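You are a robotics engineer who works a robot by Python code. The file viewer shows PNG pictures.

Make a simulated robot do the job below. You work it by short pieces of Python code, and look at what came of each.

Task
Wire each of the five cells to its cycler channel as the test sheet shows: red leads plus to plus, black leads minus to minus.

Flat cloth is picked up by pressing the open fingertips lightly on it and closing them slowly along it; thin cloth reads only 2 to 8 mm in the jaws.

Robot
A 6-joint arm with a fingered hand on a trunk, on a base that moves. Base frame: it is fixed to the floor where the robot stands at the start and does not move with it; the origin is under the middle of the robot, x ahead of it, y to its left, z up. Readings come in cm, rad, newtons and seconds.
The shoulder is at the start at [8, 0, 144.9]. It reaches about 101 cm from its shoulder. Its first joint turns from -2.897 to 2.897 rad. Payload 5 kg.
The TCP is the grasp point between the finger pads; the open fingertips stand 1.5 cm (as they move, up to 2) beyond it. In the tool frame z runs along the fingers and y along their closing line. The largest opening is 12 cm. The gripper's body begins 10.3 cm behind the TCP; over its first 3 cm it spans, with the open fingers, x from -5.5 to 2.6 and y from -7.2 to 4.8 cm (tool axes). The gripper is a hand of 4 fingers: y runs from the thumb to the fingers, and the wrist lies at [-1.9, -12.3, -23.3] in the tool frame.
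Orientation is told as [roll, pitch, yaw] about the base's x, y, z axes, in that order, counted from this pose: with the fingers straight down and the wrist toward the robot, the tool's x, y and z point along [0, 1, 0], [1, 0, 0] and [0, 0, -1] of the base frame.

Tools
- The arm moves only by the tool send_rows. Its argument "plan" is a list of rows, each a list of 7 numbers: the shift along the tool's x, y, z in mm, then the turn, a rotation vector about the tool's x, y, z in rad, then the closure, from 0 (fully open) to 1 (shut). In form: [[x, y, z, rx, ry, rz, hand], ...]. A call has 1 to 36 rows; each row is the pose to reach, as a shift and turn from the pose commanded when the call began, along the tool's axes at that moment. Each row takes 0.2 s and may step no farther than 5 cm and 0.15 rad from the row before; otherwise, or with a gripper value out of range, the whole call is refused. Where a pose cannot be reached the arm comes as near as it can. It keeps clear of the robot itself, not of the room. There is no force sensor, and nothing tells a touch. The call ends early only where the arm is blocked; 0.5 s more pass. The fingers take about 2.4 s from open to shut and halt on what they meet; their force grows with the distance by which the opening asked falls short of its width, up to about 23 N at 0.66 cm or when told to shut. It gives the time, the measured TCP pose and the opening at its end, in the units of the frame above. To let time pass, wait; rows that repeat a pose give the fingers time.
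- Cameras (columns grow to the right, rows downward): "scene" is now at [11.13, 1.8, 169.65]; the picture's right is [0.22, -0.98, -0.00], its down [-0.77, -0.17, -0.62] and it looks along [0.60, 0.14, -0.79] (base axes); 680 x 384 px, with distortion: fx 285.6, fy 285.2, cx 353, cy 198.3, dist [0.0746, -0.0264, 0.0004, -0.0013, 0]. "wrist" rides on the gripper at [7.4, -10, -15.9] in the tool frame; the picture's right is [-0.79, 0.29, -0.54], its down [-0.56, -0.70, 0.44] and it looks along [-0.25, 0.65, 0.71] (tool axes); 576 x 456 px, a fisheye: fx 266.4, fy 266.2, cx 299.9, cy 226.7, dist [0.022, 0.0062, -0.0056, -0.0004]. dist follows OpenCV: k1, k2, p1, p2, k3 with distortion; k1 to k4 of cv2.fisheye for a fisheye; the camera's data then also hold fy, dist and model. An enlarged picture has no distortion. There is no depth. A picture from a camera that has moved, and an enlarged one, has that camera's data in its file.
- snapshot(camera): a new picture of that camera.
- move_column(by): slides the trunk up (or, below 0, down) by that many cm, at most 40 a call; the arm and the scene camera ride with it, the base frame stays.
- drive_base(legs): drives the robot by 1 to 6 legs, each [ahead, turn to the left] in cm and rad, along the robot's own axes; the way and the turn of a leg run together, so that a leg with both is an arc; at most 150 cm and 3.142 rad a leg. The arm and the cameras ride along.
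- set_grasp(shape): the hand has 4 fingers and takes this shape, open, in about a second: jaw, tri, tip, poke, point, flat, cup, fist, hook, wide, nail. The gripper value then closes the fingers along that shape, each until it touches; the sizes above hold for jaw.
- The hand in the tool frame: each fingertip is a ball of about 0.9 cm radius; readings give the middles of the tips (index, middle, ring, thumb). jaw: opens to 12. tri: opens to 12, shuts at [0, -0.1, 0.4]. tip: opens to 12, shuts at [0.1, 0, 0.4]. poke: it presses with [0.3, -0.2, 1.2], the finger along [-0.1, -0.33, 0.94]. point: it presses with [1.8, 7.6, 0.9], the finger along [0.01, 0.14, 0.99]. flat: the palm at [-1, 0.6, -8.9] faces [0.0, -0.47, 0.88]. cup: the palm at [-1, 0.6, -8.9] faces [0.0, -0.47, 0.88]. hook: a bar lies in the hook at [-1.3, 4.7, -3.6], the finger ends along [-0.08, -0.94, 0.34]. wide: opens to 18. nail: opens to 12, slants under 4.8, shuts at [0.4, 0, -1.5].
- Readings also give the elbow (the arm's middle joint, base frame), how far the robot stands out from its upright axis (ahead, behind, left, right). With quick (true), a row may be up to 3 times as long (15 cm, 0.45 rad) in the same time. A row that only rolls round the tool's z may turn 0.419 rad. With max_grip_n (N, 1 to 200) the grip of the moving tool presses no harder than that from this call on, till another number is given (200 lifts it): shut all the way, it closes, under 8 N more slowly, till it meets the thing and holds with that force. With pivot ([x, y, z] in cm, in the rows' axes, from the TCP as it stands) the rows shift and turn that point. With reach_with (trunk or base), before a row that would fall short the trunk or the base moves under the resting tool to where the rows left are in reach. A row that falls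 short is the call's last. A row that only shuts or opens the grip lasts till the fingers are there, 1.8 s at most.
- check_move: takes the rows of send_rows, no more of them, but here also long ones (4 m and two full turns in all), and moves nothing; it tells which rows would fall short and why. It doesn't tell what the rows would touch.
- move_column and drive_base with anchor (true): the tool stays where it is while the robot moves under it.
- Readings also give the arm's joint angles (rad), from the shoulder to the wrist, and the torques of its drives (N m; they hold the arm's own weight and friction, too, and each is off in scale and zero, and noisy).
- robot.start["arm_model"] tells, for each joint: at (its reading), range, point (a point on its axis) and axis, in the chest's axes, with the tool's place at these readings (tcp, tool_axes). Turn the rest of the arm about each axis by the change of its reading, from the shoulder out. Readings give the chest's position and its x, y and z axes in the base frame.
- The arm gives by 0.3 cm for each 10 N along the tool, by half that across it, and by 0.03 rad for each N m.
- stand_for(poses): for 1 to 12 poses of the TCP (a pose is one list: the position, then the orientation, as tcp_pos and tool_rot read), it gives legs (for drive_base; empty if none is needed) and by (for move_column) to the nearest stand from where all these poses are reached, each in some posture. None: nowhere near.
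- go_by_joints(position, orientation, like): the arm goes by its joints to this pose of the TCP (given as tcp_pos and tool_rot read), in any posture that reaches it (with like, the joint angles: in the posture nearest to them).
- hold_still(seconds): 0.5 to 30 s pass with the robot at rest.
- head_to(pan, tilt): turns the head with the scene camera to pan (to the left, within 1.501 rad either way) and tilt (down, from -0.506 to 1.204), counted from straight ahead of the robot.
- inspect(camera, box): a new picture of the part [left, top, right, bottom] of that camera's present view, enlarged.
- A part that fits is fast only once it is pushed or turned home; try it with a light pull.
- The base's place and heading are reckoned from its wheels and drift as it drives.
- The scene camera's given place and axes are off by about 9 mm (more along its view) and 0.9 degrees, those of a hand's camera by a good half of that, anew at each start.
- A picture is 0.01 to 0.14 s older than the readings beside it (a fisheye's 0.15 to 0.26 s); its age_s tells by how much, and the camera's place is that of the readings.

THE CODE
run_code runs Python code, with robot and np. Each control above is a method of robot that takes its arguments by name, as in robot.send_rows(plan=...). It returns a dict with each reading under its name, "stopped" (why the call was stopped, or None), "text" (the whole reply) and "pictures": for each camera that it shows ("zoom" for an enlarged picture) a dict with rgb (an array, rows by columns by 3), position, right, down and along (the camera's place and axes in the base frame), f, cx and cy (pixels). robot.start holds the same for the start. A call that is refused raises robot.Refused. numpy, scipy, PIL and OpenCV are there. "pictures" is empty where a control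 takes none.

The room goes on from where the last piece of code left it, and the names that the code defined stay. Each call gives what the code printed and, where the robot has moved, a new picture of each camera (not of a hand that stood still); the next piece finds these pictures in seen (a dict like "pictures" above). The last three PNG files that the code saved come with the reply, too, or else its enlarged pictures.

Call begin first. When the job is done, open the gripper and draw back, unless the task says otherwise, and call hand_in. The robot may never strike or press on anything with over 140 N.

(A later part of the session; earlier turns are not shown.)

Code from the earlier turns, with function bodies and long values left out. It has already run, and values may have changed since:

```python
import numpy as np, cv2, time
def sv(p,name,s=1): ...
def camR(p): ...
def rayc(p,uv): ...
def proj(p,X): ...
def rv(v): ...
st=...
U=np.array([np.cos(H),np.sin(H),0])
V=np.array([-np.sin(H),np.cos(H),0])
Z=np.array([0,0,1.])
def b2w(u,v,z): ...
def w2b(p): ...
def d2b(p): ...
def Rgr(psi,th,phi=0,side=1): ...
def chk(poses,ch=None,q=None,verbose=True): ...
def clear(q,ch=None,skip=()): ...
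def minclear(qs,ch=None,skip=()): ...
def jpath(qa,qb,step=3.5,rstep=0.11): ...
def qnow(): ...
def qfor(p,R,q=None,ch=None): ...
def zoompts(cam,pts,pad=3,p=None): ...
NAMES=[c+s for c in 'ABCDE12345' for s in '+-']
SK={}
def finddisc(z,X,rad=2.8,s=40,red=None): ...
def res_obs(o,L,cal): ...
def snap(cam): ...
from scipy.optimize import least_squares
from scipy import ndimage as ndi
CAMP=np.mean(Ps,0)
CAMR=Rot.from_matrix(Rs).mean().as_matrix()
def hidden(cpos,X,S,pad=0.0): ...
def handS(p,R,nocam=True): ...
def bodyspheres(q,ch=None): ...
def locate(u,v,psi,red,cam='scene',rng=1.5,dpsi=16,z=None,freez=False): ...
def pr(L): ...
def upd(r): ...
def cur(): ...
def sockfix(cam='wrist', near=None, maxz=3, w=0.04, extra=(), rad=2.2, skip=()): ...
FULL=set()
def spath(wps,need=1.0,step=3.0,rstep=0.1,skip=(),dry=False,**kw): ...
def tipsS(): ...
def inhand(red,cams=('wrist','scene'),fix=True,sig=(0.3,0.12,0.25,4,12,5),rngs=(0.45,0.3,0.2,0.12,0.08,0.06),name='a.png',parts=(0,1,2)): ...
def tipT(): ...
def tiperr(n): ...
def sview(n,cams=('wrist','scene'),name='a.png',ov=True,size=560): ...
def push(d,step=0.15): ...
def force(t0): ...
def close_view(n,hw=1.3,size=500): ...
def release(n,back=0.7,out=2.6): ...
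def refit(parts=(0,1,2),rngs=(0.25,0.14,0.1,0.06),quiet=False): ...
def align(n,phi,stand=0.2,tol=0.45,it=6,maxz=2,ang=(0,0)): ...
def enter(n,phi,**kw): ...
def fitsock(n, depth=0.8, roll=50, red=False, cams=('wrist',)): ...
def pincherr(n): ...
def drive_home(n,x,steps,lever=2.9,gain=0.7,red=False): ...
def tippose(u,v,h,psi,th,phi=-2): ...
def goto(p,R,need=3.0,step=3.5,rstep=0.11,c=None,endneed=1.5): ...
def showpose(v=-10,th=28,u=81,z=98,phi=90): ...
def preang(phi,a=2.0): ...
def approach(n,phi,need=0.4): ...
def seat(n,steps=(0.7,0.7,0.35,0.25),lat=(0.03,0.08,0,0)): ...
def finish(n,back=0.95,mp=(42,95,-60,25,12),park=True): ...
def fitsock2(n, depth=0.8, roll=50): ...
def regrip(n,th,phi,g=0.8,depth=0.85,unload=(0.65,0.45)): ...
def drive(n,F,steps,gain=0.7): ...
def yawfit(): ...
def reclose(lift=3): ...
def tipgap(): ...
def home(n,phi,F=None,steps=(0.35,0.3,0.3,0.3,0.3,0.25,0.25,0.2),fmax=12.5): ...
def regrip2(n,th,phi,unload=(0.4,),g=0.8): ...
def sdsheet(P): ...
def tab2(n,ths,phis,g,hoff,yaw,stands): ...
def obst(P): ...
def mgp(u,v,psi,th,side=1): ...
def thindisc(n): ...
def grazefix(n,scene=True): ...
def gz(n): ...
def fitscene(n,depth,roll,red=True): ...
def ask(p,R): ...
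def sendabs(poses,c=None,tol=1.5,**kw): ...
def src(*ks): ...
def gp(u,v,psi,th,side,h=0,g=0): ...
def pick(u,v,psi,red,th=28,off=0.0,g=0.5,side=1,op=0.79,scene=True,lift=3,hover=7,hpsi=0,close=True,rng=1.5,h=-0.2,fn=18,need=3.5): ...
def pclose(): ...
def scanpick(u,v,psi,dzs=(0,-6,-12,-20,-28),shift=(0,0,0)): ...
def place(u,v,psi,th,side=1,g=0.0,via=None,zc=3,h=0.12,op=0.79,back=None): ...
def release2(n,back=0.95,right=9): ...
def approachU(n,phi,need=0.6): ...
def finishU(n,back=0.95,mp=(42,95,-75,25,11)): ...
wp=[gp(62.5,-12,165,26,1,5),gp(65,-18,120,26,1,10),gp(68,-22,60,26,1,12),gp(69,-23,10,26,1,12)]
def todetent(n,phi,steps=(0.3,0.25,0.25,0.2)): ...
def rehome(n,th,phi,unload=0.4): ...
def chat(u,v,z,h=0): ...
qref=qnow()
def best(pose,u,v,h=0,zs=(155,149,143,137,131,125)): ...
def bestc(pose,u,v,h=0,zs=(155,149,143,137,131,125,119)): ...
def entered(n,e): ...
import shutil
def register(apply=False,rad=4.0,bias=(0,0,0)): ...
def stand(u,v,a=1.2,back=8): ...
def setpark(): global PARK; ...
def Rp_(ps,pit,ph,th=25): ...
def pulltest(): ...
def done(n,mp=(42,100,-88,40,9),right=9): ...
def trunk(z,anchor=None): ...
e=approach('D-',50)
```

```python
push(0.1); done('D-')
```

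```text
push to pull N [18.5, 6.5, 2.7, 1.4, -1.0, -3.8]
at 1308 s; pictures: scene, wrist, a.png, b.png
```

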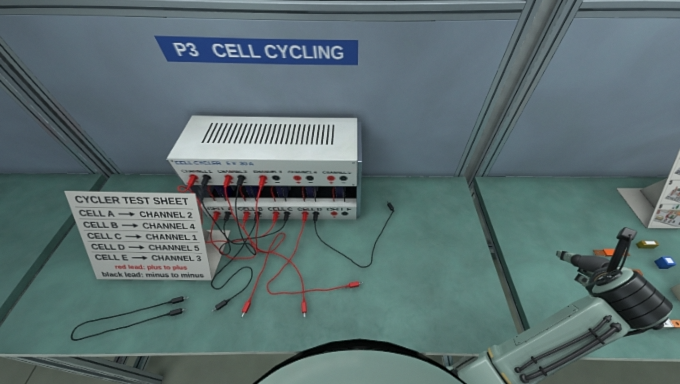

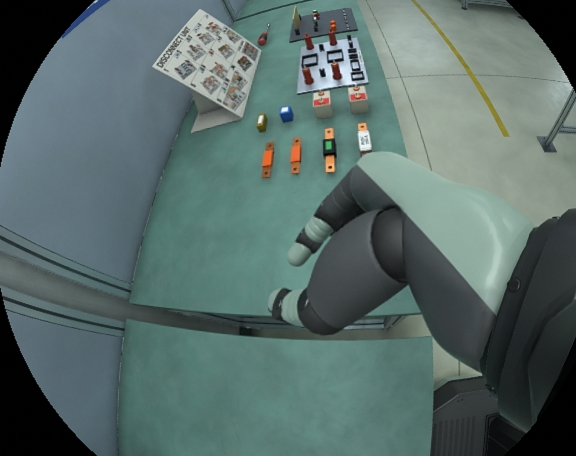

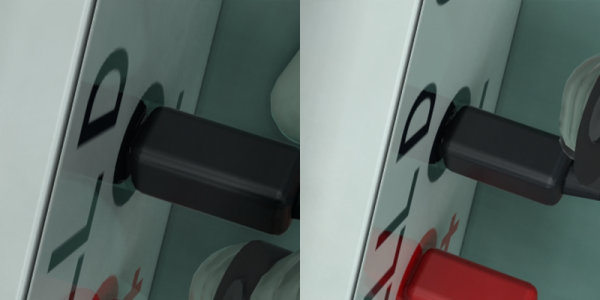

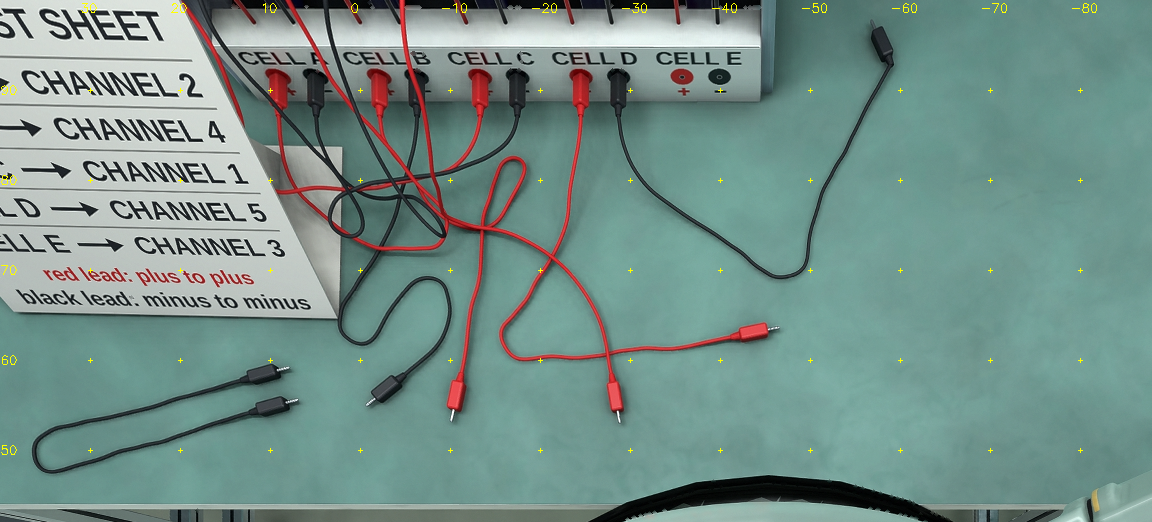

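```python
DR=1.2
def finddisc2(z,X,rng=0.35,R=None):
    R=R or DR; G=ndi.gaussian_filter(np.log(np.asarray(z['rgb'])[...,1].astype(np.float32)+8),0.8); Hh,W=G.shape
    a=np.linspace(0,2*np.pi,721); ring=proj(z,X+R*(np.outer(np.cos(a),V)+np.outer(np.sin(a),Z))); c0=proj(z,X)
    tg=np.gradient(ring,axis=0); ds=np.linalg.norm(tg,axis=1); n=np.c_[tg[:,1],-tg[:,0]]/ds[:,None]; n*=np.sign(((ring-c0)*n).sum(1))[:,None]
    idx=np.arange(0,720,6); P=ring[idx]; n=n[idx]
    d=X-z['position']; e=np.cross(d,U); e/=np.linalg.norm(e); pc=np.linalg.norm(proj(z,X+e*0.1)-c0)*10
    if P.min()<3 or P[:,0].max()>W-3 or P[:,1].max()>Hh-3: return None
    sm=lambda Q:ndi.map_coordinates(G,[Q[...,1],Q[...,0]],order=1,mode='nearest')
    g=np.arange(-rng*pc,rng*pc+.01,1.0); sh=np.array(np.meshgrid(g,g)).reshape(2,-1).T; k=max(1.5,0.03*pc)
    sc=np.clip(sm((P+n*k)[None]+sh[:,None])-sm((P-n*k)[None]+sh[:,None]),-0.1,0.25).mean(1); s=sh[sc.argmax()]
    ts=np.arange(-4,4.01,0.25)
    for it in range(3):
        pr_=sm((P+s)[:,None]+n[:,None]*ts[None,:,None]); ex=np.exp(pr_); gr=(ex[:,8:]-ex[:,:-8]); tt=ts[4:-4]; i=np.clip((gr*np.exp(-0.5*(tt/2.5)**2)).argmax(1),1,len(tt)-2); ar=np.arange(len(i))
        for _ in range(3): i=np.clip(i+np.where(gr[ar,i+1]>gr[ar,i],1,np.where(gr[ar,i-1]>gr[ar,i],-1,0)),1,len(tt)-2)
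        A,B,C=gr[ar,i-1],gr[ar,i],gr[ar,i+1]; t=tt[i]+0.25*np.clip(0.5*(A-C)/np.minimum(A-2*B+C,-1e-6),-1,1); ok=(B/ex[ar,i+8]>0.08)&(np.abs(t)<2.6)
        if ok.sum()<30: return None
        r=least_squares(lambda x:np.r_[n[ok]@x[:2]+x[2]-t[ok],x[2]*3],np.zeros(3),loss='cauchy',f_scale=0.3); s=s+r.x[:2]
    inl=np.abs(r.fun[:-1])<0.5; ev=np.linalg.eigvalsh(n[ok][inl].T@n[ok][inl]) if inl.sum()>2 else [0]
    return dict(uv=c0+s,inl=inl.sum()/len(idx),ev=float(ev[0]),dr=r.x[2]/pc,pc=pc)
def vis2(cam,p,n):
    X=SK[n]; ring=np.array([X+1.3*(V*np.cos(a)+Z*np.sin(a)) for a in np.linspace(0,6.28,8)]); uv=proj(p,ring); xc=(ring-p['position'])@camR(p)
    W,Hh=(680,384) if cam=='scene' else (576,456)
    if (np.arccos(xc[:,2]/np.linalg.norm(xc,axis=1))>1.02).any() or uv.min()<4 or uv[:,0].max()>W-4 or uv[:,1].max()>Hh-4: return False
    d=p['position']-X
    if -(d@U)/np.linalg.norm(d)<0.06: return False
    S=handS(*cur()) if cam=='wrist' else bodyspheres(qnow())[0]
    return hidden(p['position'],ring,S,0.0).mean()<0.3 and sdsheet(w2b(np.linspace(X,p['position'],200))).min()>0.8
def sockfix2(cam='wrist',near=None,maxz=3,w=0.04,verbose=False,**kw):
    p=snap(cam); obs=[]; near=cur()[0] if near is None else near
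    ns=[n for n in NAMES if vis2(cam,p,n)]; ns.sort(key=lambda n:np.linalg.norm(SK[n]-near)+(3 if n in FULL else 0)); k=0
    for g in list(dict.fromkeys(n[0] for n in ns))[:maxz+2]:
        if k>=maxz+1 or (k>=maxz and len(obs)>=4): break
        gg=[n for n in ns if n[0]==g]; z=zoompts(cam,[SK[n]+V*a+Z*b+U*c for n in gg for a in(-1.7,1.7) for b in(-1.7,1.7) for c in(-.5,.5)],pad=1,p=p); got=0
        for n in gg:
            D=finddisc2(z,SK[n])
            if verbose:
                X=finddisc(z,SK[n],rad=2.2,red=n[1]=='+'); print('   ',n,None if D is None else 'inl %.2f ev %.1f dr %.3f'%(D['inl'],D['ev'],D['dr']),None if X is None or D is None else np.round((D['uv']-proj(z,X))/D['pc']*10,2))
            if D is not None and D['inl']>0.45 and D['ev']>2.5: obs.append(dict(n=n,d=rayc(z,D['uv'])[0],pos=p['position'],R=camR(p))); got=1
        k+=got
    if not obs: return dict(n=[],d=None,rms=9)
    f=lambda c:np.concatenate([res_obs(o,SK,c) for o in obs]+[c*np.array([1,1,1,45,45,45])*w*(1 if cam=='wrist' else np.array([1,1,1,2,2,2]))])
    s=least_squares(f,np.zeros(6),loss='soft_l1',f_scale=0.015); c=s.x; pos=p['position']+camR(p)@c[:3]; R=camR(p)@rv(c[3:])
    if cam=='wrist':
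        Rt=R@CAMR.T; d=d2b(pos-Rt@CAMP-st.pose[0]); st.pose=(pos-Rt@CAMP,Rt)
    else: d=d2b(pos-p['position']); st.spose=(pos,R)
    return dict(n=[o['n'] for o in obs],d=d*10,rms=float(f(c)[:-6].std()*10),rot=np.degrees(c[3:]))
print(sockfix2('scene',near=SK['E+'],verbose=True)); st.spose=None
L=locate(56,-28.3,188,True); pr(L); scanpick(L['u'],L['v'],L['psi'],(3.5,0,-4))
```

```text
E+ inl 0.88 ev 35.5 dr 0.010 [-0.02 -0.02]
    E- inl 0.96 ev 41.3 dr 0.006 [ 0.01 -0.01]
    D- inl 0.68 ev 33.5 dr 0.013 None
    D+ inl 0.67 ev 34.0 dr 0.014 None
    5+ inl 0.88 ev 34.9 dr 0.010 [0.01 0.01]
    5- inl 0.96 ev 44.8 dr 0.005 [0.01 0.  ]
{'n': ['E+', 'E-', 'D-', 'D+', '5+', '5-'], 'd': array([ 1.177,  0.541, -1.074]), 'rms': 0.021441905693725893, 'rot': array([-0.024,  0.019,  0.004])}
plug u 55.84 v -28.38 psi 189.7 dz -0.00 sc 1.00 [114] inl 0.94
z 155 A ['16:0.23', '22:0.19', '28:0.16', '34:0.15'] B ['-28:0.11', '-20:0.15', '-10:0.17', '0:0.08', '12:-0.01']
z 152 A ['16:0.14', '22:0.10', '28:0.07', '34:0.05'] B ['-28:0.09', '-20:0.14', '-10:0.09', '0:-0.00', '12:-0.10']
z 148 A ['16:0.05', '22:0.01', '28:-0.02', '34:-0.05'] B ['-28:0.09', '-20:0.10', '-10:-0.00', '0:-0.10', '12:-0.20']
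at 1308 s; pictures: 3345_zoom.png, 3346_zoom.png, 3348_zoom.png
```

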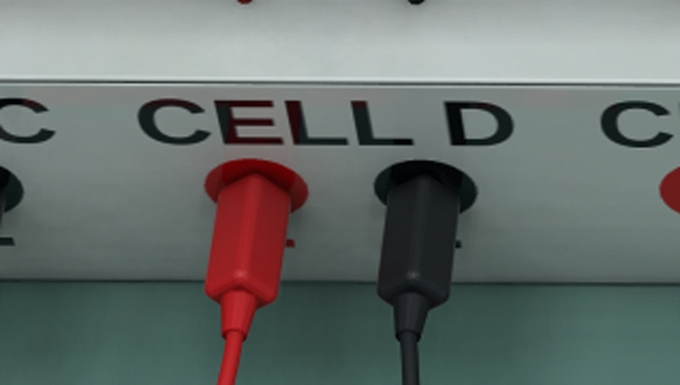

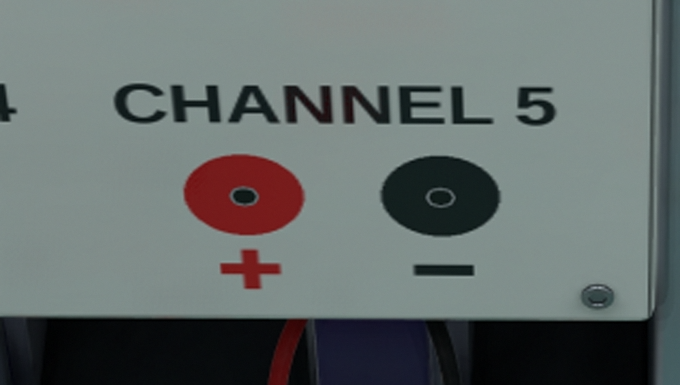

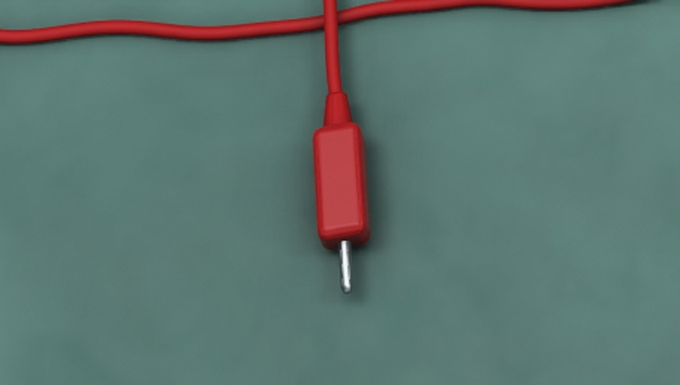

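```python
trunk(155.6); pick(L['u'],L['v'],L['psi'],True,th=28,hpsi=-35,hover=6,lift=2)
wp=[gp(57,-30,160,28,1,4.5),gp(63,-34,120,28,1,8),gp(69,-38,60,28,1,10),gp(72,-40,10,28,1,10),showpose(-38)]; spath(wp,dry=True)
```

```text
trunk 155.61 tcp [ 60.  -95.8 116.5]
plug u 55.83 v -28.39 psi 189.6 dz -0.00 sc 1.00 [115] inl 0.90
margin 0.18 {'bench': (2.5, 'ring'), 'cycler': (13.3, 'wrist'), 'wall': (35.8, 'wrist'), 'sheet': (24.7, 'ring'), 'strut': (31.4, 'ring')}
plug u 55.81 v -28.56 psi 189.3 dz -0.00 sc 0.46 [56] inl 1.00
plug u 56.06 v -28.54 psi 189.2 dz -0.00 sc 0.71 [69] inl 0.81
press [-0.   0.2 -4.4]
at bench, err mm [-1.256 -1.116  1.543]
gap 1.09 0.83 [0.28, 1.28, 0.47] [0.06, -1.44, 0.42]
yaw in pinch -8.6 score 69 c [ 0.39  -0.277  1.168]
Traceback (most recent call last):
  File "code206", line 2, in <module>
    wp=[gp(57,-30,160,28,1,4.5),gp(63,-34,120,28,1,8),gp(69,-38,60,28,1,10),gp(72,-40,10,28,1,10),showpose(-38)]; spath(wp,dry=True)
                                                                                                                  ~~~~~^^^^^^^^^^^^^
Exception: path not reachable (np.float64(0.013135040736131032), np.float64(0.18414672070637428))
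at 1322 s; pictures: scene, wrist, a.png
```

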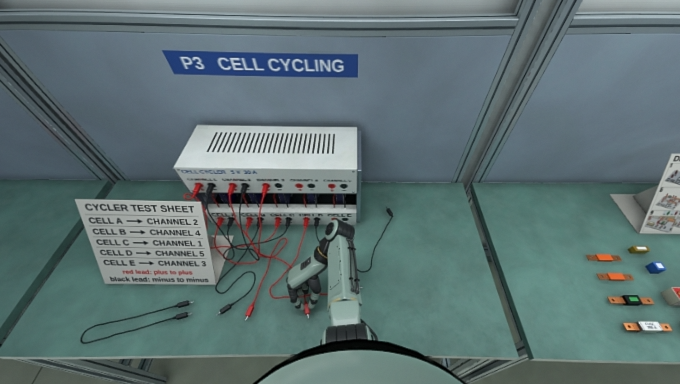

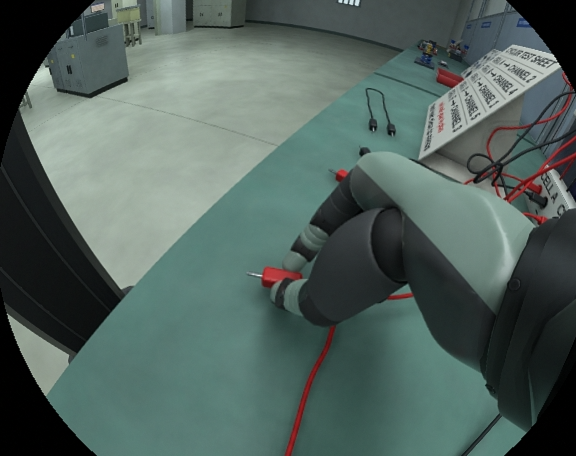

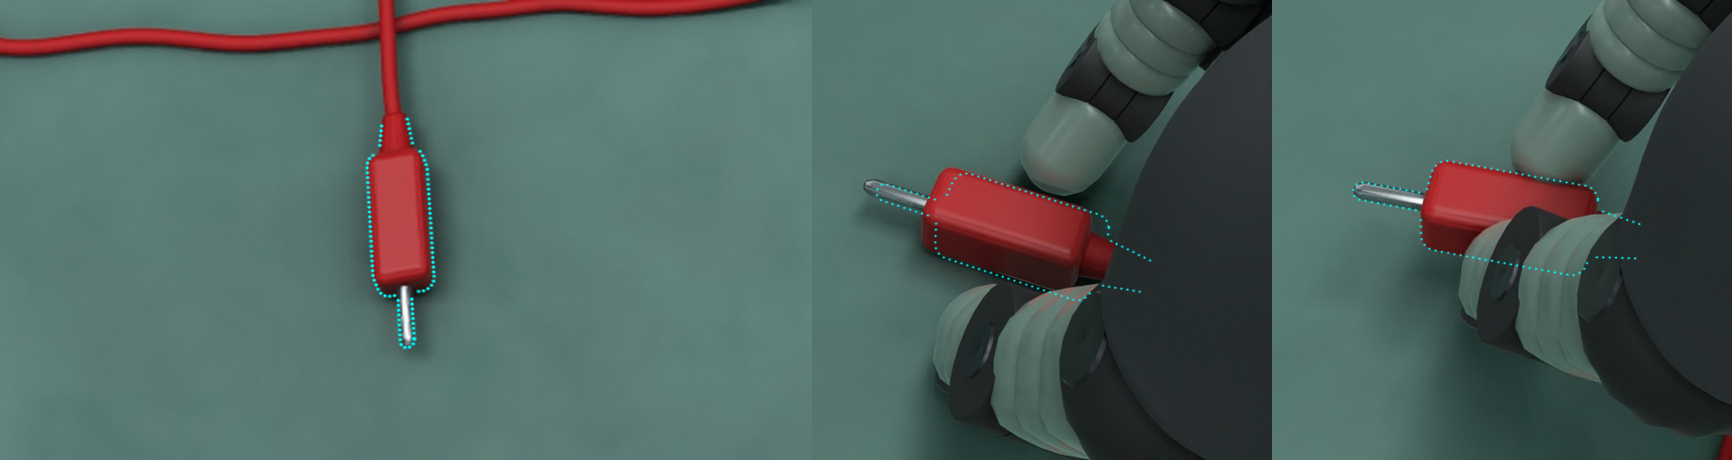

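```python
wp=[gp(59,-29,165,28,1,4.5),gp(67,-32,125,28,1,9),gp(71,-37,70,28,1,11),gp(71,-42,15,28,1,11),showpose(-44)]; spath(wp,dry=True); spath(wp)
sockfix1=sockfix; print(sockfix2(verbose=True)); sockfix=sockfix2
inhand(True,sig=(0.3,0.15,0.3,4,12,8),name='b.png'); print(tipgap())
```

```text
49 (np.float64(0.05783774473019032), np.float64(0.16278872410296685)) {'bench': (2.4, 'tips', 0), 'cycler': (6.9, 'tips', 48), 'wall': (29.4, 'tips', 48), 'sheet': (25.8, 'ring', 0), 'strut': (32.5, 'ring', 0)}
    E- inl 0.99 ev 29.1 dr 0.004 [-0.  0.]
    E+ inl 0.97 ev 26.7 dr 0.007 [ 0.01 -0.02]
    5- inl 0.93 ev 21.8 dr 0.000 [-0.01  0.01]
    5+ inl 0.93 ev 22.7 dr 0.002 [ 0.11 -0.01]
    4- inl 0.91 ev 16.1 dr 0.003 [-0.02  0.03]
    4+ inl 0.96 ev 16.1 dr 0.002 None
{'n': ['E-', 'E+', '5-', '5+', '4-', '4+'], 'd': array([0.294, 0.887, 0.457]), 'rms': 0.022337326169974938, 'rot': array([-0.151, -0.084, -0.003])}
fix [(6, [0.1, -0.0, -0.0], 0.01), (6, [1.7, 0.2, -1.2], 0.03)]
inhand c [ 0.428 -0.242  1.178] th 26.5 yaw -1.4 roll 1.4 tip [ 3.104 -0.315  2.511] [71, 88] inl 0.84
2.76
at 1333 s; pictures: scene, wrist, b.png
```

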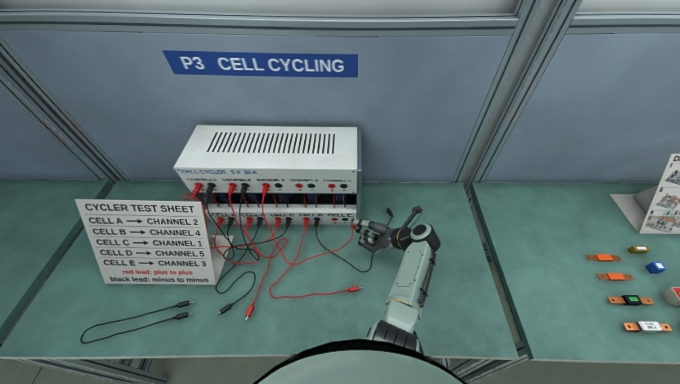

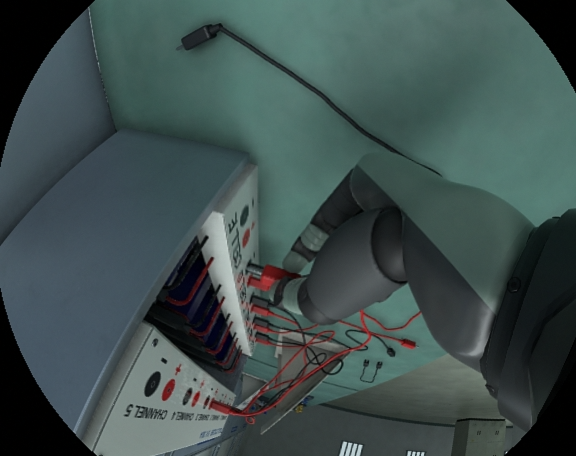

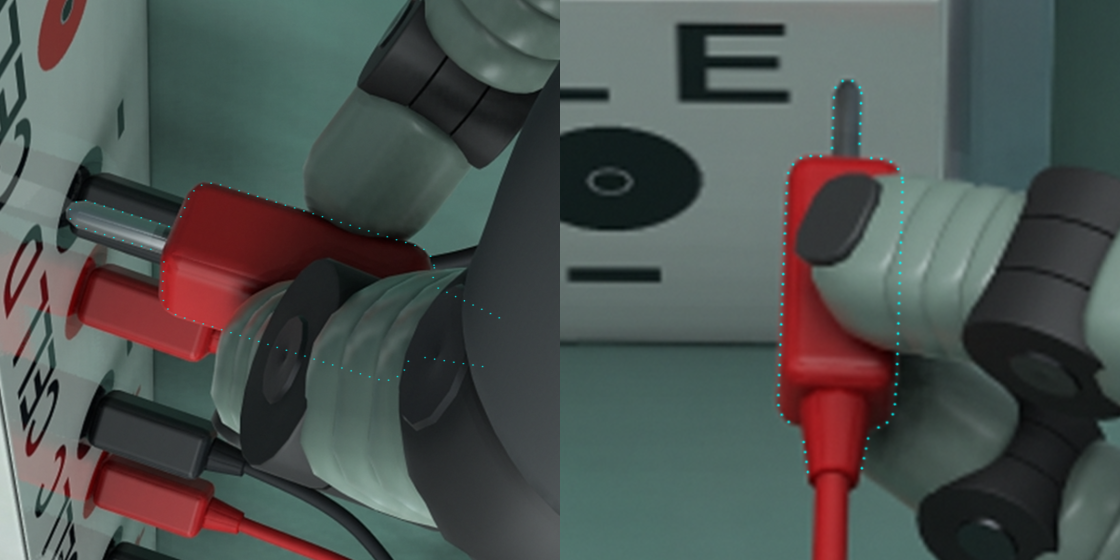

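```python
e=approach('E+',50); shutil.copy('a.png','b.png')
if entered('E+',e): todetent('E+',50)
```

```text
refit x mm [ 0.09  0.01 -0.32] tip shift [ 0.01 -0.27  0.16] [69] inl 0.86
  tip err mm [-7.84 -0.25  1.36] ang [-0.8 -1.7] E+E-D-D+ rms 0.01
  refit x mm [-0.15 -0.18 -0.43] tip shift [-0.28 -0.52  0.19] [71] inl 0.92
  tip err mm [-2.77  0.1  -0.24] ang [-0.5 -1. ] E+E-D-D+ rms 0.01
  refit x mm [-0.4   0.1  -0.14] tip shift [-0.37  0.   -0.14] [45] inl 1.00
entered [ 3.077  0.039 -0.248] [-0.23  -1.018] F [0.735 0.823 2.217]
   E+ depth mm 3.1 tilt 0.4 roll 50.5 [45] inl 0.96
   E+ depth mm 4.0 tilt 0.0 roll 49.7 [46] inl 0.94
   push 0.3 lat [-0.1 -0.2] F [2.7 0.  3.1] 4 [0.33, 1.21, 0.54] [0.23, -1.51, 0.32]
   E+ depth mm 7.5 tilt -0.9 roll 48.7 [44] inl 0.91
   push 0.25 lat [ 0.  -0.1] F [4.4 0.6 1.2] 4 [0.33, 1.21, 0.54] [0.23, -1.51, 0.32]
   E+ depth mm 8.2 tilt -2.5 roll 48.4 [46] inl 0.85
   push 0.25 lat [0.3 0.2] F [6.1 1.3 2.1] 4 [0.33, 1.21, 0.54] [0.1, -1.4, 0.27]
gap 2.81 2.61
at 1340 s; pictures: scene, wrist, b.png, a.png
```

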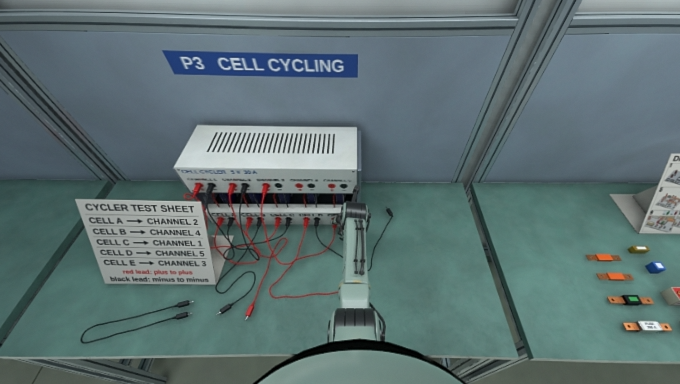

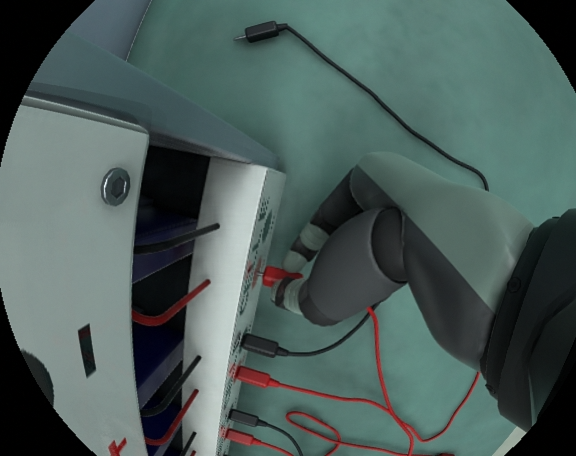

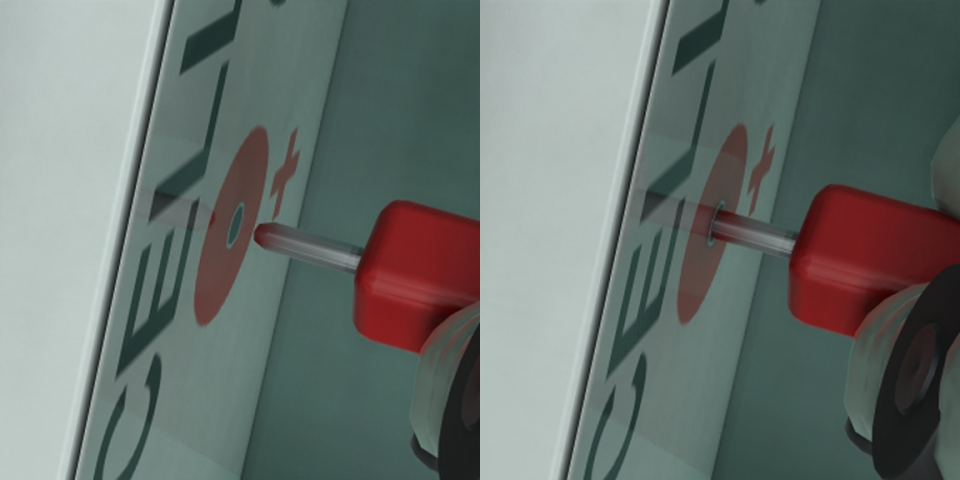

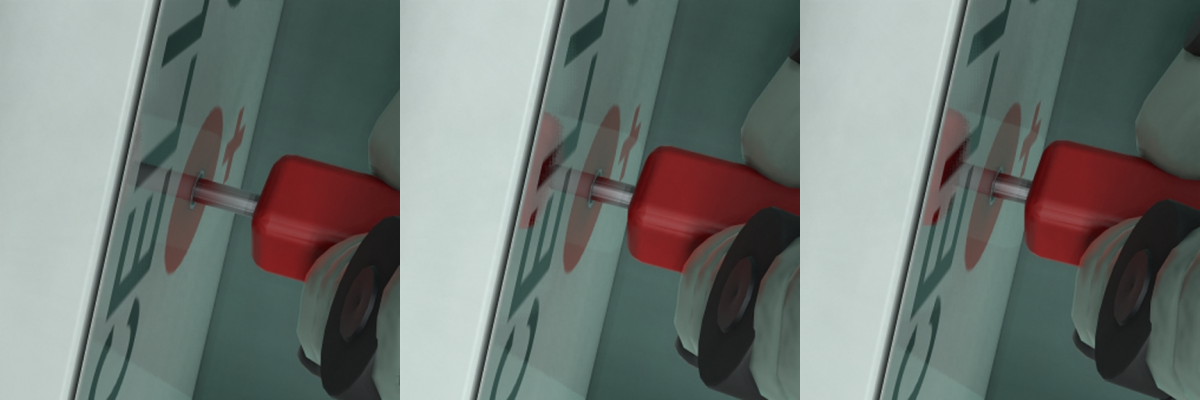

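```python
res=rehome('E+',30,48,unload=0.3)
```

```text
unloaded [ 1.086 -0.685  4.738]
unloaded [-2.156 -0.664  3.772]
   E+ depth mm 8.5 tilt 0.0 roll 50.9 [73] inl 1.00
regrip err [-0.243  0.515 -0.08 ]
   E+ depth mm 8.4 tilt -2.0 roll 49.5 [78] inl 1.00
2.55 [ 0.801 -0.171  0.749]
   E+ depth mm 8.6 tilt -2.0 roll 49.5 [78] inl 0.99
   push 0.35 lat [0.6 0.4] F [6.6 1.1 1.4] 4 [0.24, 1.19, 0.47] [-0.03, -1.36, 0.22]
   E+ depth mm 8.9 tilt -1.7 roll 49.0 [77] inl 0.99
   push 0.3 lat [0.7 0.1] F [10.3  1.3  2.3] 4 [0.24, 1.19, 0.47] [-0.09, -1.38, 0.4]
   E+ depth mm 11.7 tilt -0.7 roll 49.5 [75] inl 1.00
   push 0.3 lat [0.5 0.4] F [9.6 2.  2.8] 4 [0.24, 1.19, 0.47] [0.05, -1.41, 0.32]
   E+ depth mm 16.0 tilt -0.8 roll 48.4 [73] inl 0.85
   push 0.3 lat [0. 0.] F [14.9  1.6  2.5] 4 [0.24, 1.19, 0.47] [0.05, -1.41, 0.32]
RESULT home
at 1350 s; pictures: scene, wrist, b.png, a.png
```

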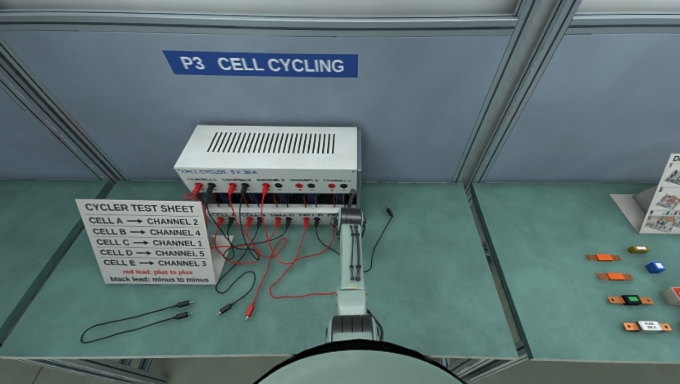

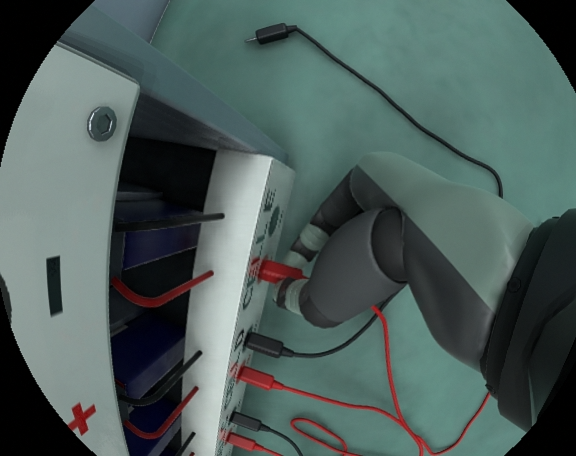

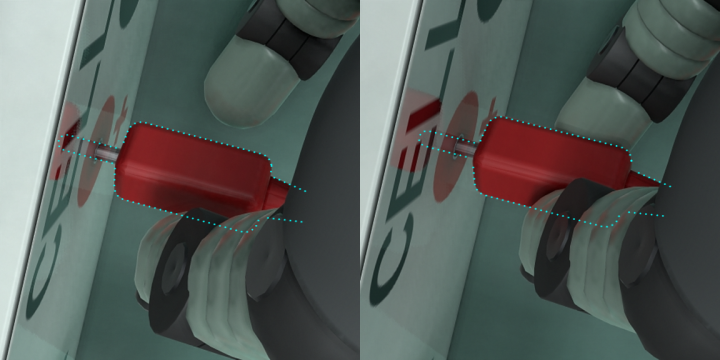

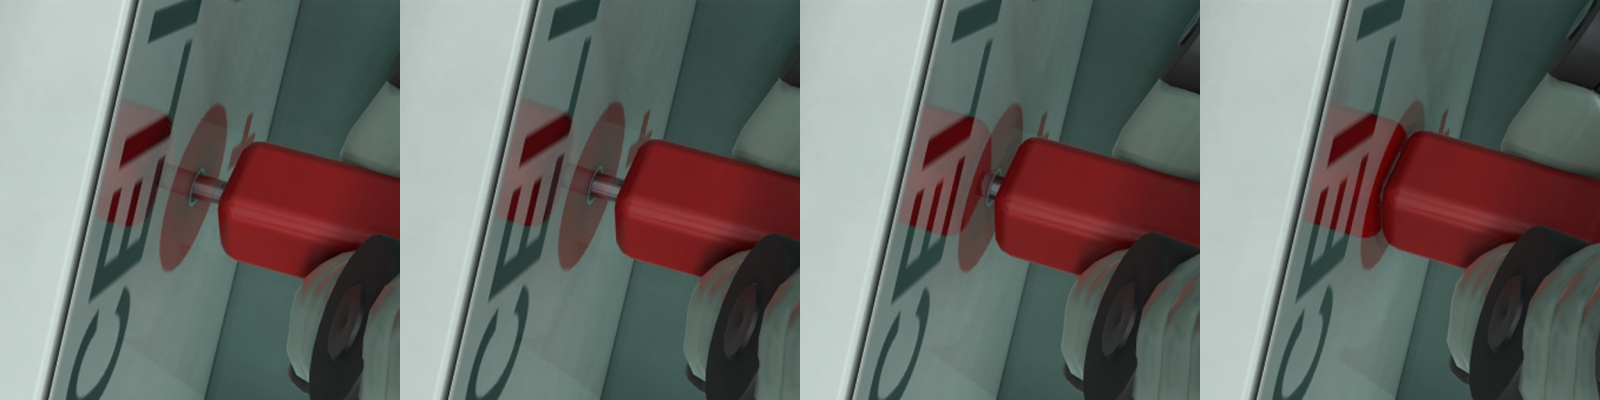

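```python
push(0.15); done('E+')
for a in[(58.4,10.7,-76),(54.9,9.8,-76)]:
    L=locate(*a,False); pr(L); scanpick(L['u'],L['v'],L['psi'],(0,-8,-16,-24))
```

```text
push to pull N [16.9, 5.1, 0.9, 1.6, -3.9]
plug u 58.35 v 10.56 psi -74.8 dz 0.00 sc 0.97 [107] inl 0.71
z 156 A ['16:-9.00', '22:-9.00', '28:-9.00', '34:-9.00'] B ['-28:0.50', '-20:0.54', '-10:0.62', '0:0.71', '12:0.56']
z 148 A ['16:-9.00', '22:-9.00', '28:-9.00', '34:-9.00'] B ['-28:0.46', '-20:0.51', '-10:0.58', '0:0.66', '12:0.70']
z 140 A ['16:-9.00', '22:-9.00', '28:-9.00', '34:-9.00'] B ['-28:0.47', '-20:0.53', '-10:0.60', '0:0.60', '12:0.51']
z 132 A ['16:-9.00', '22:-9.00', '28:-9.00', '34:-9.00'] B ['-28:0.53', '-20:0.59', '-10:0.51', '0:0.42', '12:0.35']
plug u 54.79 v 9.61 psi -74.9 dz 0.00 sc 0.97 [108] inl 0.72
z 156 A ['16:-9.00', '22:-9.00', '28:-9.00', '34:-9.00'] B ['-28:0.42', '-20:0.47', '-10:0.54', '0:0.63', '12:0.75']
z 148 A ['16:-9.00', '22:-9.00', '28:-9.00', '34:-9.00'] B ['-28:0.39', '-20:0.44', '-10:0.52', '0:0.60', '12:0.63']
z 140 A ['16:-9.00', '22:-9.00', '28:-9.00', '34:-9.00'] B ['-28:0.41', '-20:0.46', '-10:0.54', '0:0.55', '12:0.45']
z 132 A ['16:-9.00', '22:-9.00', '28:-9.00', '34:-9.00'] B ['-28:0.47', '-20:0.53', '-10:0.46', '0:0.37', '12:0.29']
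at 1363 s; pictures: scene, wrist, a.png, b.png
```

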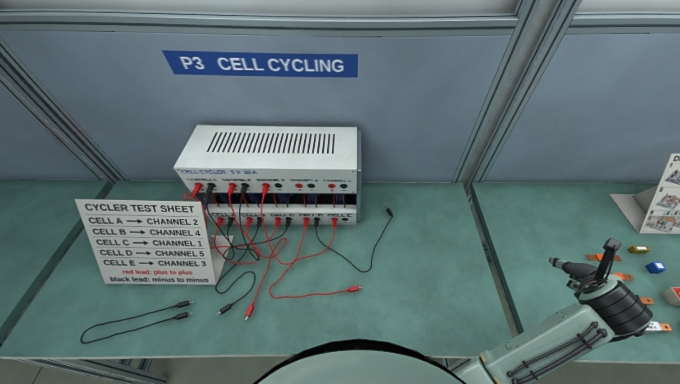

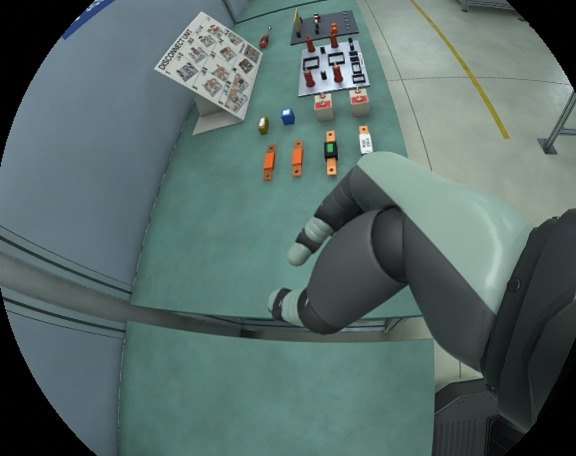

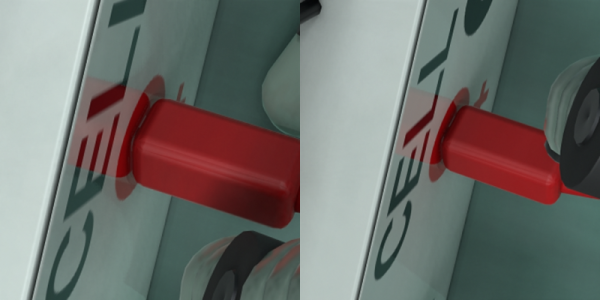

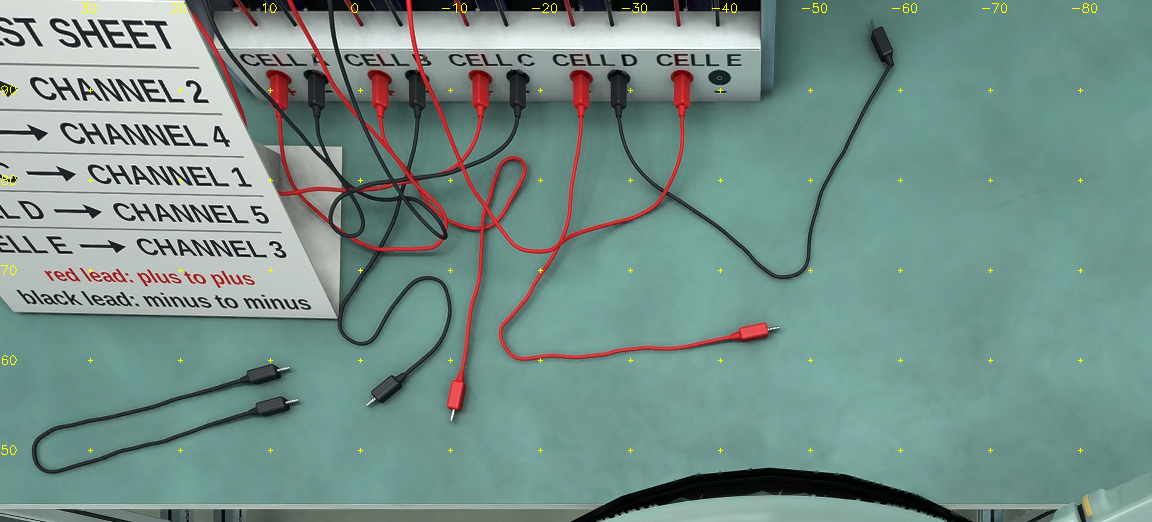

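```python
def okps(u,v,side=1,th=28,zs=(155.5,145,135)):
    s=''
    for ps in range(-120,225,15):
        b=' '
        for k,z in enumerate(zs):
            ch=chat(14.6,-44,z); q,m=qfor(*gp(u,v,ps,th,side,1),q=qref,ch=ch)
            if m>0.07 and min(x[0] for kk,x in clear(q,ch,skip=('tips',)).items() if kk!='bench')>3: b='TML'[k]; break
        s+=b+'  '
    return s
print('          ',''.join('%-3d'%(ps//15) for ps in range(-120,225,15)))
for u in(52,60,70):
    for v in(-35,-45,-55,-65,-75): print('%3d %4d   '%(u,v),okps(u,v))
```

```text
-8 -7 -6 -5 -4 -3 -2 -1 0  1  2  3  4  5  6  7  8  9  10 11 12 13 14 
 52  -35                         T                             T  T  T  T        
 52  -45                                                    T  T  T              
 52  -55                                              L  T  T  T                 
 52  -65                T                          T  T  T  T  T                 
 52  -75          T  T  T  T              L  T  T  T  T  T  T  T                 
 60  -35                         T  T                    L  T  T  T  T  T  T  T  
 60  -45                      T  T                       T  T  T  T  T  T        
 60  -55                   T  T  L                 L  T  T  T  T  T  T  T  T  T  
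 60  -65    T        T  T  T  T  L           L  T  T  T  T  T  T  T              
 60  -75             T  T  T  T  T  L  T  T  T  T  T  T  T  M                    
 70  -35                      T  T  T  T  T  T  L  T  T  T  T  T  T  T           
 70  -45                   T  T  T  T  T  L  L  L  T  T  T  T  T  T              
 70  -55                T  T  T  T  T  T  L  T  T  T  T  T  T  T  M     M        
 70  -65                T  T  T  T  T  T  T  T  T  T  T  T  T  M  M              
 70  -75             M  T  T  T  T  T  T  T  T  T  T  T  M  M
at 1363 s; pictures: none, as the robot has not moved
```

```python
for p in[(55,9,100),(55,8,115),(55,6,130),(55,5,148),(57,-25,148),(57,-58,148),(60,-62,138),(66,-72,122),(70,-76,105)]:
    r=sorted([(round(float(qfor(b2w(*p),Rgr(ps,th,ph,-1))[1]),2),ps,th,ph) for ps in(-90,-60,-30) for th in(-20,0,20) for ph in(-90,-60,-30,0,30,60,90)],reverse=True)
    print(p,r[:5],[x for x in r if x[1]==-60 and x[2]==0 and x[0]>0.1])
```

```text
(55, 9, 100) [(0.6, -90, 0, 30), (0.59, -60, 20, 0), (0.57, -30, -20, 0), (0.56, -60, 20, 60), (0.56, -60, 0, 0)] [(0.56, -60, 0, 0), (0.41, -60, 0, -30), (0.36, -60, 0, 60), (0.35, -60, 0, 30)]
(55, 8, 115) [(0.55, -90, 0, 60), (0.52, -60, 20, 30), (0.51, -60, 20, 90), (0.49, -60, -20, 0), (0.45, -90, 0, 30)] [(0.39, -60, 0, 30), (0.34, -60, 0, 90), (0.34, -60, 0, 0), (0.25, -60, 0, 60)]
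(55, 6, 130) [(0.56, -90, 0, 60), (0.51, -90, 0, 90), (0.45, -90, -20, 30), (0.44, -60, 20, 60), (0.44, -60, 20, 30)] [(0.37, -60, 0, 30), (0.3, -60, 0, 60), (0.26, -60, 0, 90)]
(55, 5, 148) [(0.61, -90, 20, 90), (0.6, -90, 0, 90), (0.59, -90, 0, 60), (0.52, -60, 20, 90), (0.45, -90, -20, 90)] [(0.39, -60, 0, 90), (0.21, -60, 0, 60), (0.13, -60, 0, 30)]
(57, -25, 148) [(0.27, -30, -20, 90), (0.14, -90, 20, 90), (0.09, -30, -20, 60), (0.08, -30, -20, 30), (0.06, -30, 0, 90)] []
(57, -58, 148) [(0.5, -30, 0, 90), (0.42, -60, -20, 90), (0.36, -30, -20, 90), (0.34, -30, 20, 90), (0.32, -60, -20, 60)] [(0.23, -60, 0, 90)]
(60, -62, 138) [(0.42, -60, -20, 90), (0.34, -30, 20, 60), (0.33, -30, 20, 90), (0.33, -30, 0, 90), (0.33, -60, 0, 60)] [(0.33, -60, 0, 60), (0.24, -60, 0, 90)]
(66, -72, 122) [(0.43, -60, 20, 30), (0.41, -60, 0, 60), (0.4, -90, -20, 90), (0.4, -90, -20, 30), (0.37, -60, 0, 90)] [(0.41, -60, 0, 60), (0.37, -60, 0, 90), (0.22, -60, 0, 30)]
(70, -76, 105) [(0.55, -90, -20, 60), (0.52, -90, -20, 30), (0.51, -90, 0, 0), (0.5, -60, 20, 0), (0.47, -60, 20, 60)] [(0.44, -60, 0, 30), (0.37, -60, 0, 60), (0.31, -60, 0, 0), (0.18, -60, 0, -60), (0.16, -60, 0, -30)]
at 1363 s; pictures: none, as the robot has not moved
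```

```python
pick(54.8,9.6,-75,False,th=-5,g=0,side=-1,h=-0.05,off=-0.25)
B=lambda u,v,z,ps,th,ph:(b2w(u,v,z),Rgr(ps,th,ph,-1))
up=[B(55,10,100,-80,0,20),B(55,10,115,-90,0,50),B(55,9,132,-90,0,70),B(55,7,149,-90,0,85)]
for mid in([B(60,-12,149,-70,5,90),B(62,-30,149,-40,-10,90),B(58,-58,149,-35,-5,90)],[B(62,-15,149,-90,20,90),B(64,-35,149,-70,0,90),B(58,-58,149,-45,-10,90)],[B(62,-15,149,-90,30,90),B(64,-35,149,-90,20,90),B(58,-58,149,-90,-10,90)]):
    try: spath(up+mid,dry=True)
    except Exception as e: print(e)
```

```text
plug u 54.79 v 9.59 psi -74.9 dz 0.00 sc 0.99 [106] inl 0.74
margin 0.58 {'bench': (2.9, 'index'), 'cycler': (28.8, 'ring'), 'wall': (51.3, 'ring'), 'sheet': (6.5, 'ring'), 'strut': (6.8, 'ring')}
plug u 54.76 v 9.54 psi -75.1 dz -0.00 sc 0.87 [61] inl 0.89
plug u 54.77 v 9.63 psi -75.2 dz -0.00 sc 0.78 [70] inl 0.80
press [ 0.  -0.2  0.5]
at bench, err mm [-2.705  2.089 -0.289]
gap 0.94 0.91 [0.49, 1.19, 0.52] [0.02, -1.41, 0.23]
path not reachable (np.float64(-0.00626995674818609), np.float64(1.1061642546728923))
path not reachable (np.float64(-0.06814356018315637), np.float64(1.337208510887257))
path not reachable (np.float64(-0.1686048657412833), np.float64(1.548447702665337))
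at 1378 s; pictures: scene, wrist, a.png
```

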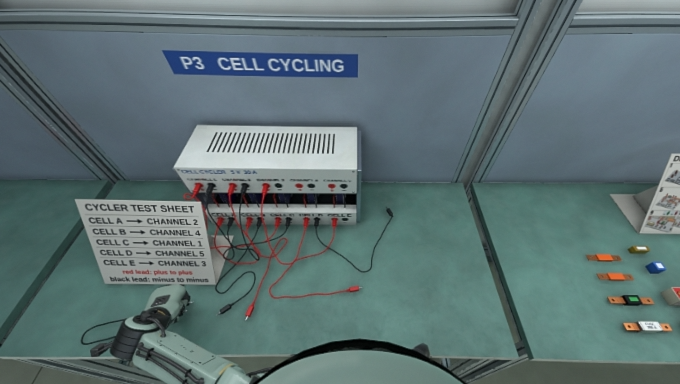

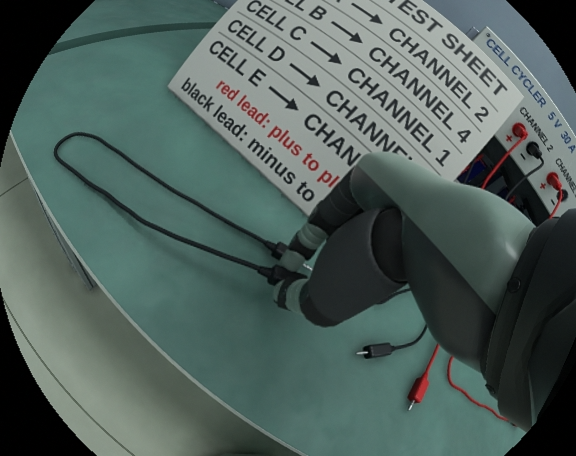

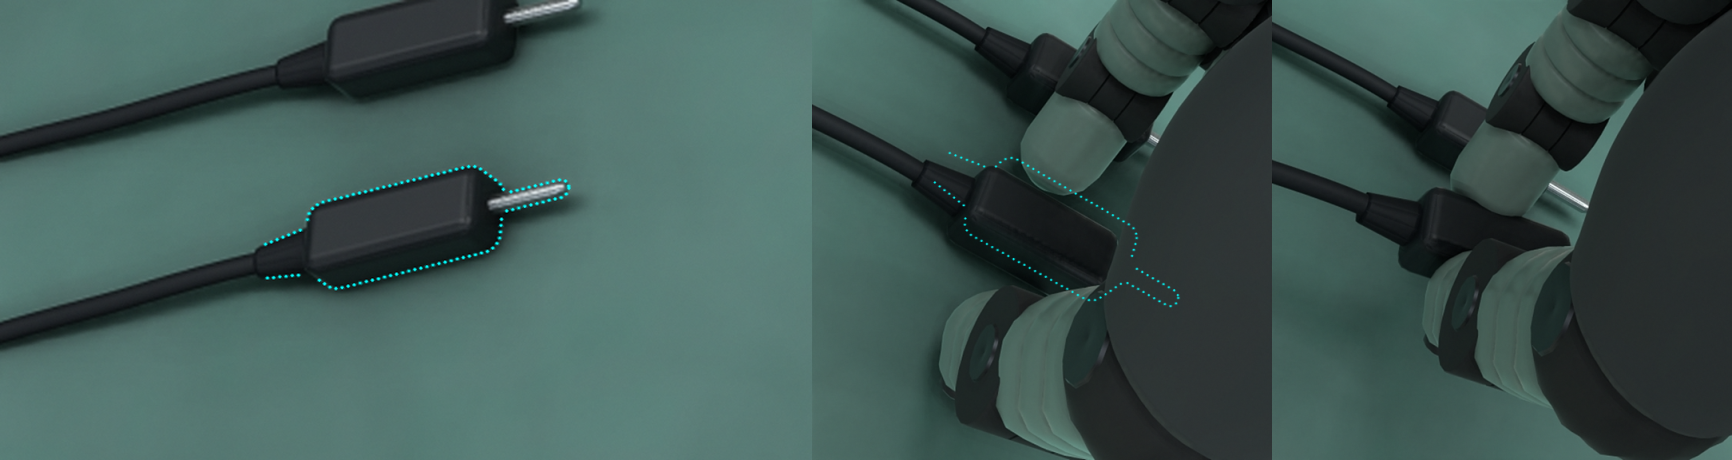

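```python
def dpplan(P,cands,q0=None,mm=0.08,need=4):
    q0=qnow() if q0 is None else q0; prev=[(0,q0,[])]
    for p,cs in zip(P,cands):
        nx=[]
        for lab,R in cs:
            q,m=qfor(b2w(*p),R,q=q0)
            if m<mm or abs(q[5])<0.45: continue
            c,path_=min(((c+((q-qp)**2).sum(),pa) for c,qp,pa in prev),key=lambda a:a[0])
            nx.append((c+0.02/m,q,path_+[(lab,q,round(float(m),2))]))
        if not nx: raise Exception('no pose at %s'%(p,))
        prev=nx
    return min(prev,key=lambda a:a[0])
def jexec(qs,dry=False,step=2.5,rstep=0.09,need=3):
    q=qnow(); QS=[];PS=[]
    for qb in qs: a,b=jpath(q,qb,step,rstep); QS+=a;PS+=b; q=qb
    mc=minclear(QS); k=chk(PS,verbose=False); print(len(PS),None if k is None else np.round(k[:2],2),{a:b[0] for a,b in mc.items()})
    if dry: return np.array([w2b(p) for p,R in PS])
    if min(v[0] for v in mc.values())<need or k is None or k[0]<0.03 or k[1]>0.45: raise Exception('bad path')
    return sendabs(PS)
allc=[((ps,th,ph),Rgr(ps,th,ph,-1)) for ps in range(-120,31,15) for th in(-30,-15,0,15,30) for ph in(0,20,40,60,80,100)]
P=[(55,10,100),(55,10,115),(55,9,132),(55,7,149),(60,-10,149),(62,-27,149),(60,-44,149),(56,-58,149),(57,-59,142),(61,-66,132),(66,-75,118),(70,-78,104),(73,-73,93)]
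cands=[allc]*12+[[c for c in allc if c[0][2]==0 and -45<=c[0][0]<=0 and -15<=c[0][1]<=15]]
t=time.time(); cst,_,plan=dpplan(P,cands); print(cst,time.time()-t)
for p,(lab,q,m) in zip(P,plan): print(p,lab,np.round(q,2),m)
T_=jexec([a[1] for a in plan],dry=True); print(np.round(T_[::6],0).tolist())
```

```text
4.54952916727267 7.700776815414429
(55, 10, 100) (-60, -15, 0) [-1.01  0.26  0.    1.56 -0.11 -1.14  0.59] 0.5
(55, 10, 115) (-45, -30, 0) [-0.82  0.36  0.    1.78  0.39 -1.43  0.31] 0.58
(55, 9, 132) (-30, -30, 20) [-0.72  0.48  0.    2.    0.69 -1.53  0.1 ] 0.47
(55, 7, 149) (-15, -30, 40) [-0.58  0.7   0.    1.99  1.12 -1.52 -0.01] 0.49
(60, -10, 149) (-15, -30, 40) [-0.2   0.67  0.    2.06  1.46 -1.68 -0.02] 0.33
(62, -27, 149) (-15, -15, 60) [ 0.24  0.48  0.    2.18  1.79 -1.53 -0.35] 0.39
(60, -44, 149) (-15, 0, 60) [ 0.68  0.49  0.    2.18  2.   -1.65 -0.43] 0.36
(56, -58, 149) (-15, 30, 60) [ 1.12  0.43  0.    2.25  2.04 -1.6  -0.67] 0.32
(57, -59, 142) (-15, 30, 60) [ 1.11  0.31  0.    2.15  2.01 -1.69 -0.88] 0.32
(61, -66, 132) (-45, 15, 60) [ 1.15  0.19  0.    2.    1.77 -1.61 -1.07] 0.39
(66, -75, 118) (-60, 15, 40) [ 1.1   0.21  0.    1.81  1.32 -1.52 -1.31] 0.45
(70, -78, 104) (-60, 15, 20) [ 0.96  0.29  0.    1.51  0.96 -1.41 -1.49] 0.53
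(73, -73, 93) (-45, 15, 0) [ 0.74  0.36  0.    1.24  0.65 -1.35 -1.67] 0.6
87 [0.32 0.1 ] {'bench': 4.6, 'cycler': 24.5, 'wall': 33.0, 'sheet': 8.4, 'strut': 8.6}
[[54.0, 10.0, 92.0], [55.0, 10.0, 104.0], [55.0, 10.0, 117.0], [55.0, 9.0, 130.0], [55.0, 8.0, 144.0], [58.0, -1.0, 149.0], [61.0, -14.0, 149.0], [62.0, -27.0, 149.0], [61.0, -40.0, 149.0], [58.0, -54.0, 149.0], [58.0, -60.0, 141.0], [62.0, -67.0, 130.0], [66.0, -74.0, 120.0], [69.0, -77.0, 108.0], [72.0, -75.0, 96.0]]
at 1378 s; pictures: none, as the robot has not moved
```

```python
qs=[a[1] for a in plan]; jexec(qs[:4],step=2.2); upd(robot.hold_still(seconds=2)); print(tipgap()); sv(snap('scene'),'a.png')
jexec(qs[4:8],step=2.0); upd(robot.hold_still(seconds=4)); print(tipgap())
```

```text
31 [0.47 0.08] {'bench': 4.3, 'cycler': 24.6, 'wall': 42.8, 'sheet': 8.4, 'strut': 8.5}
2.75
37 [0.32 0.05] {'bench': 27.9, 'cycler': 30.0, 'wall': 37.8, 'sheet': 37.3, 'strut': 47.8}
2.75
at 1400 s; pictures: scene, wrist, a.png
```

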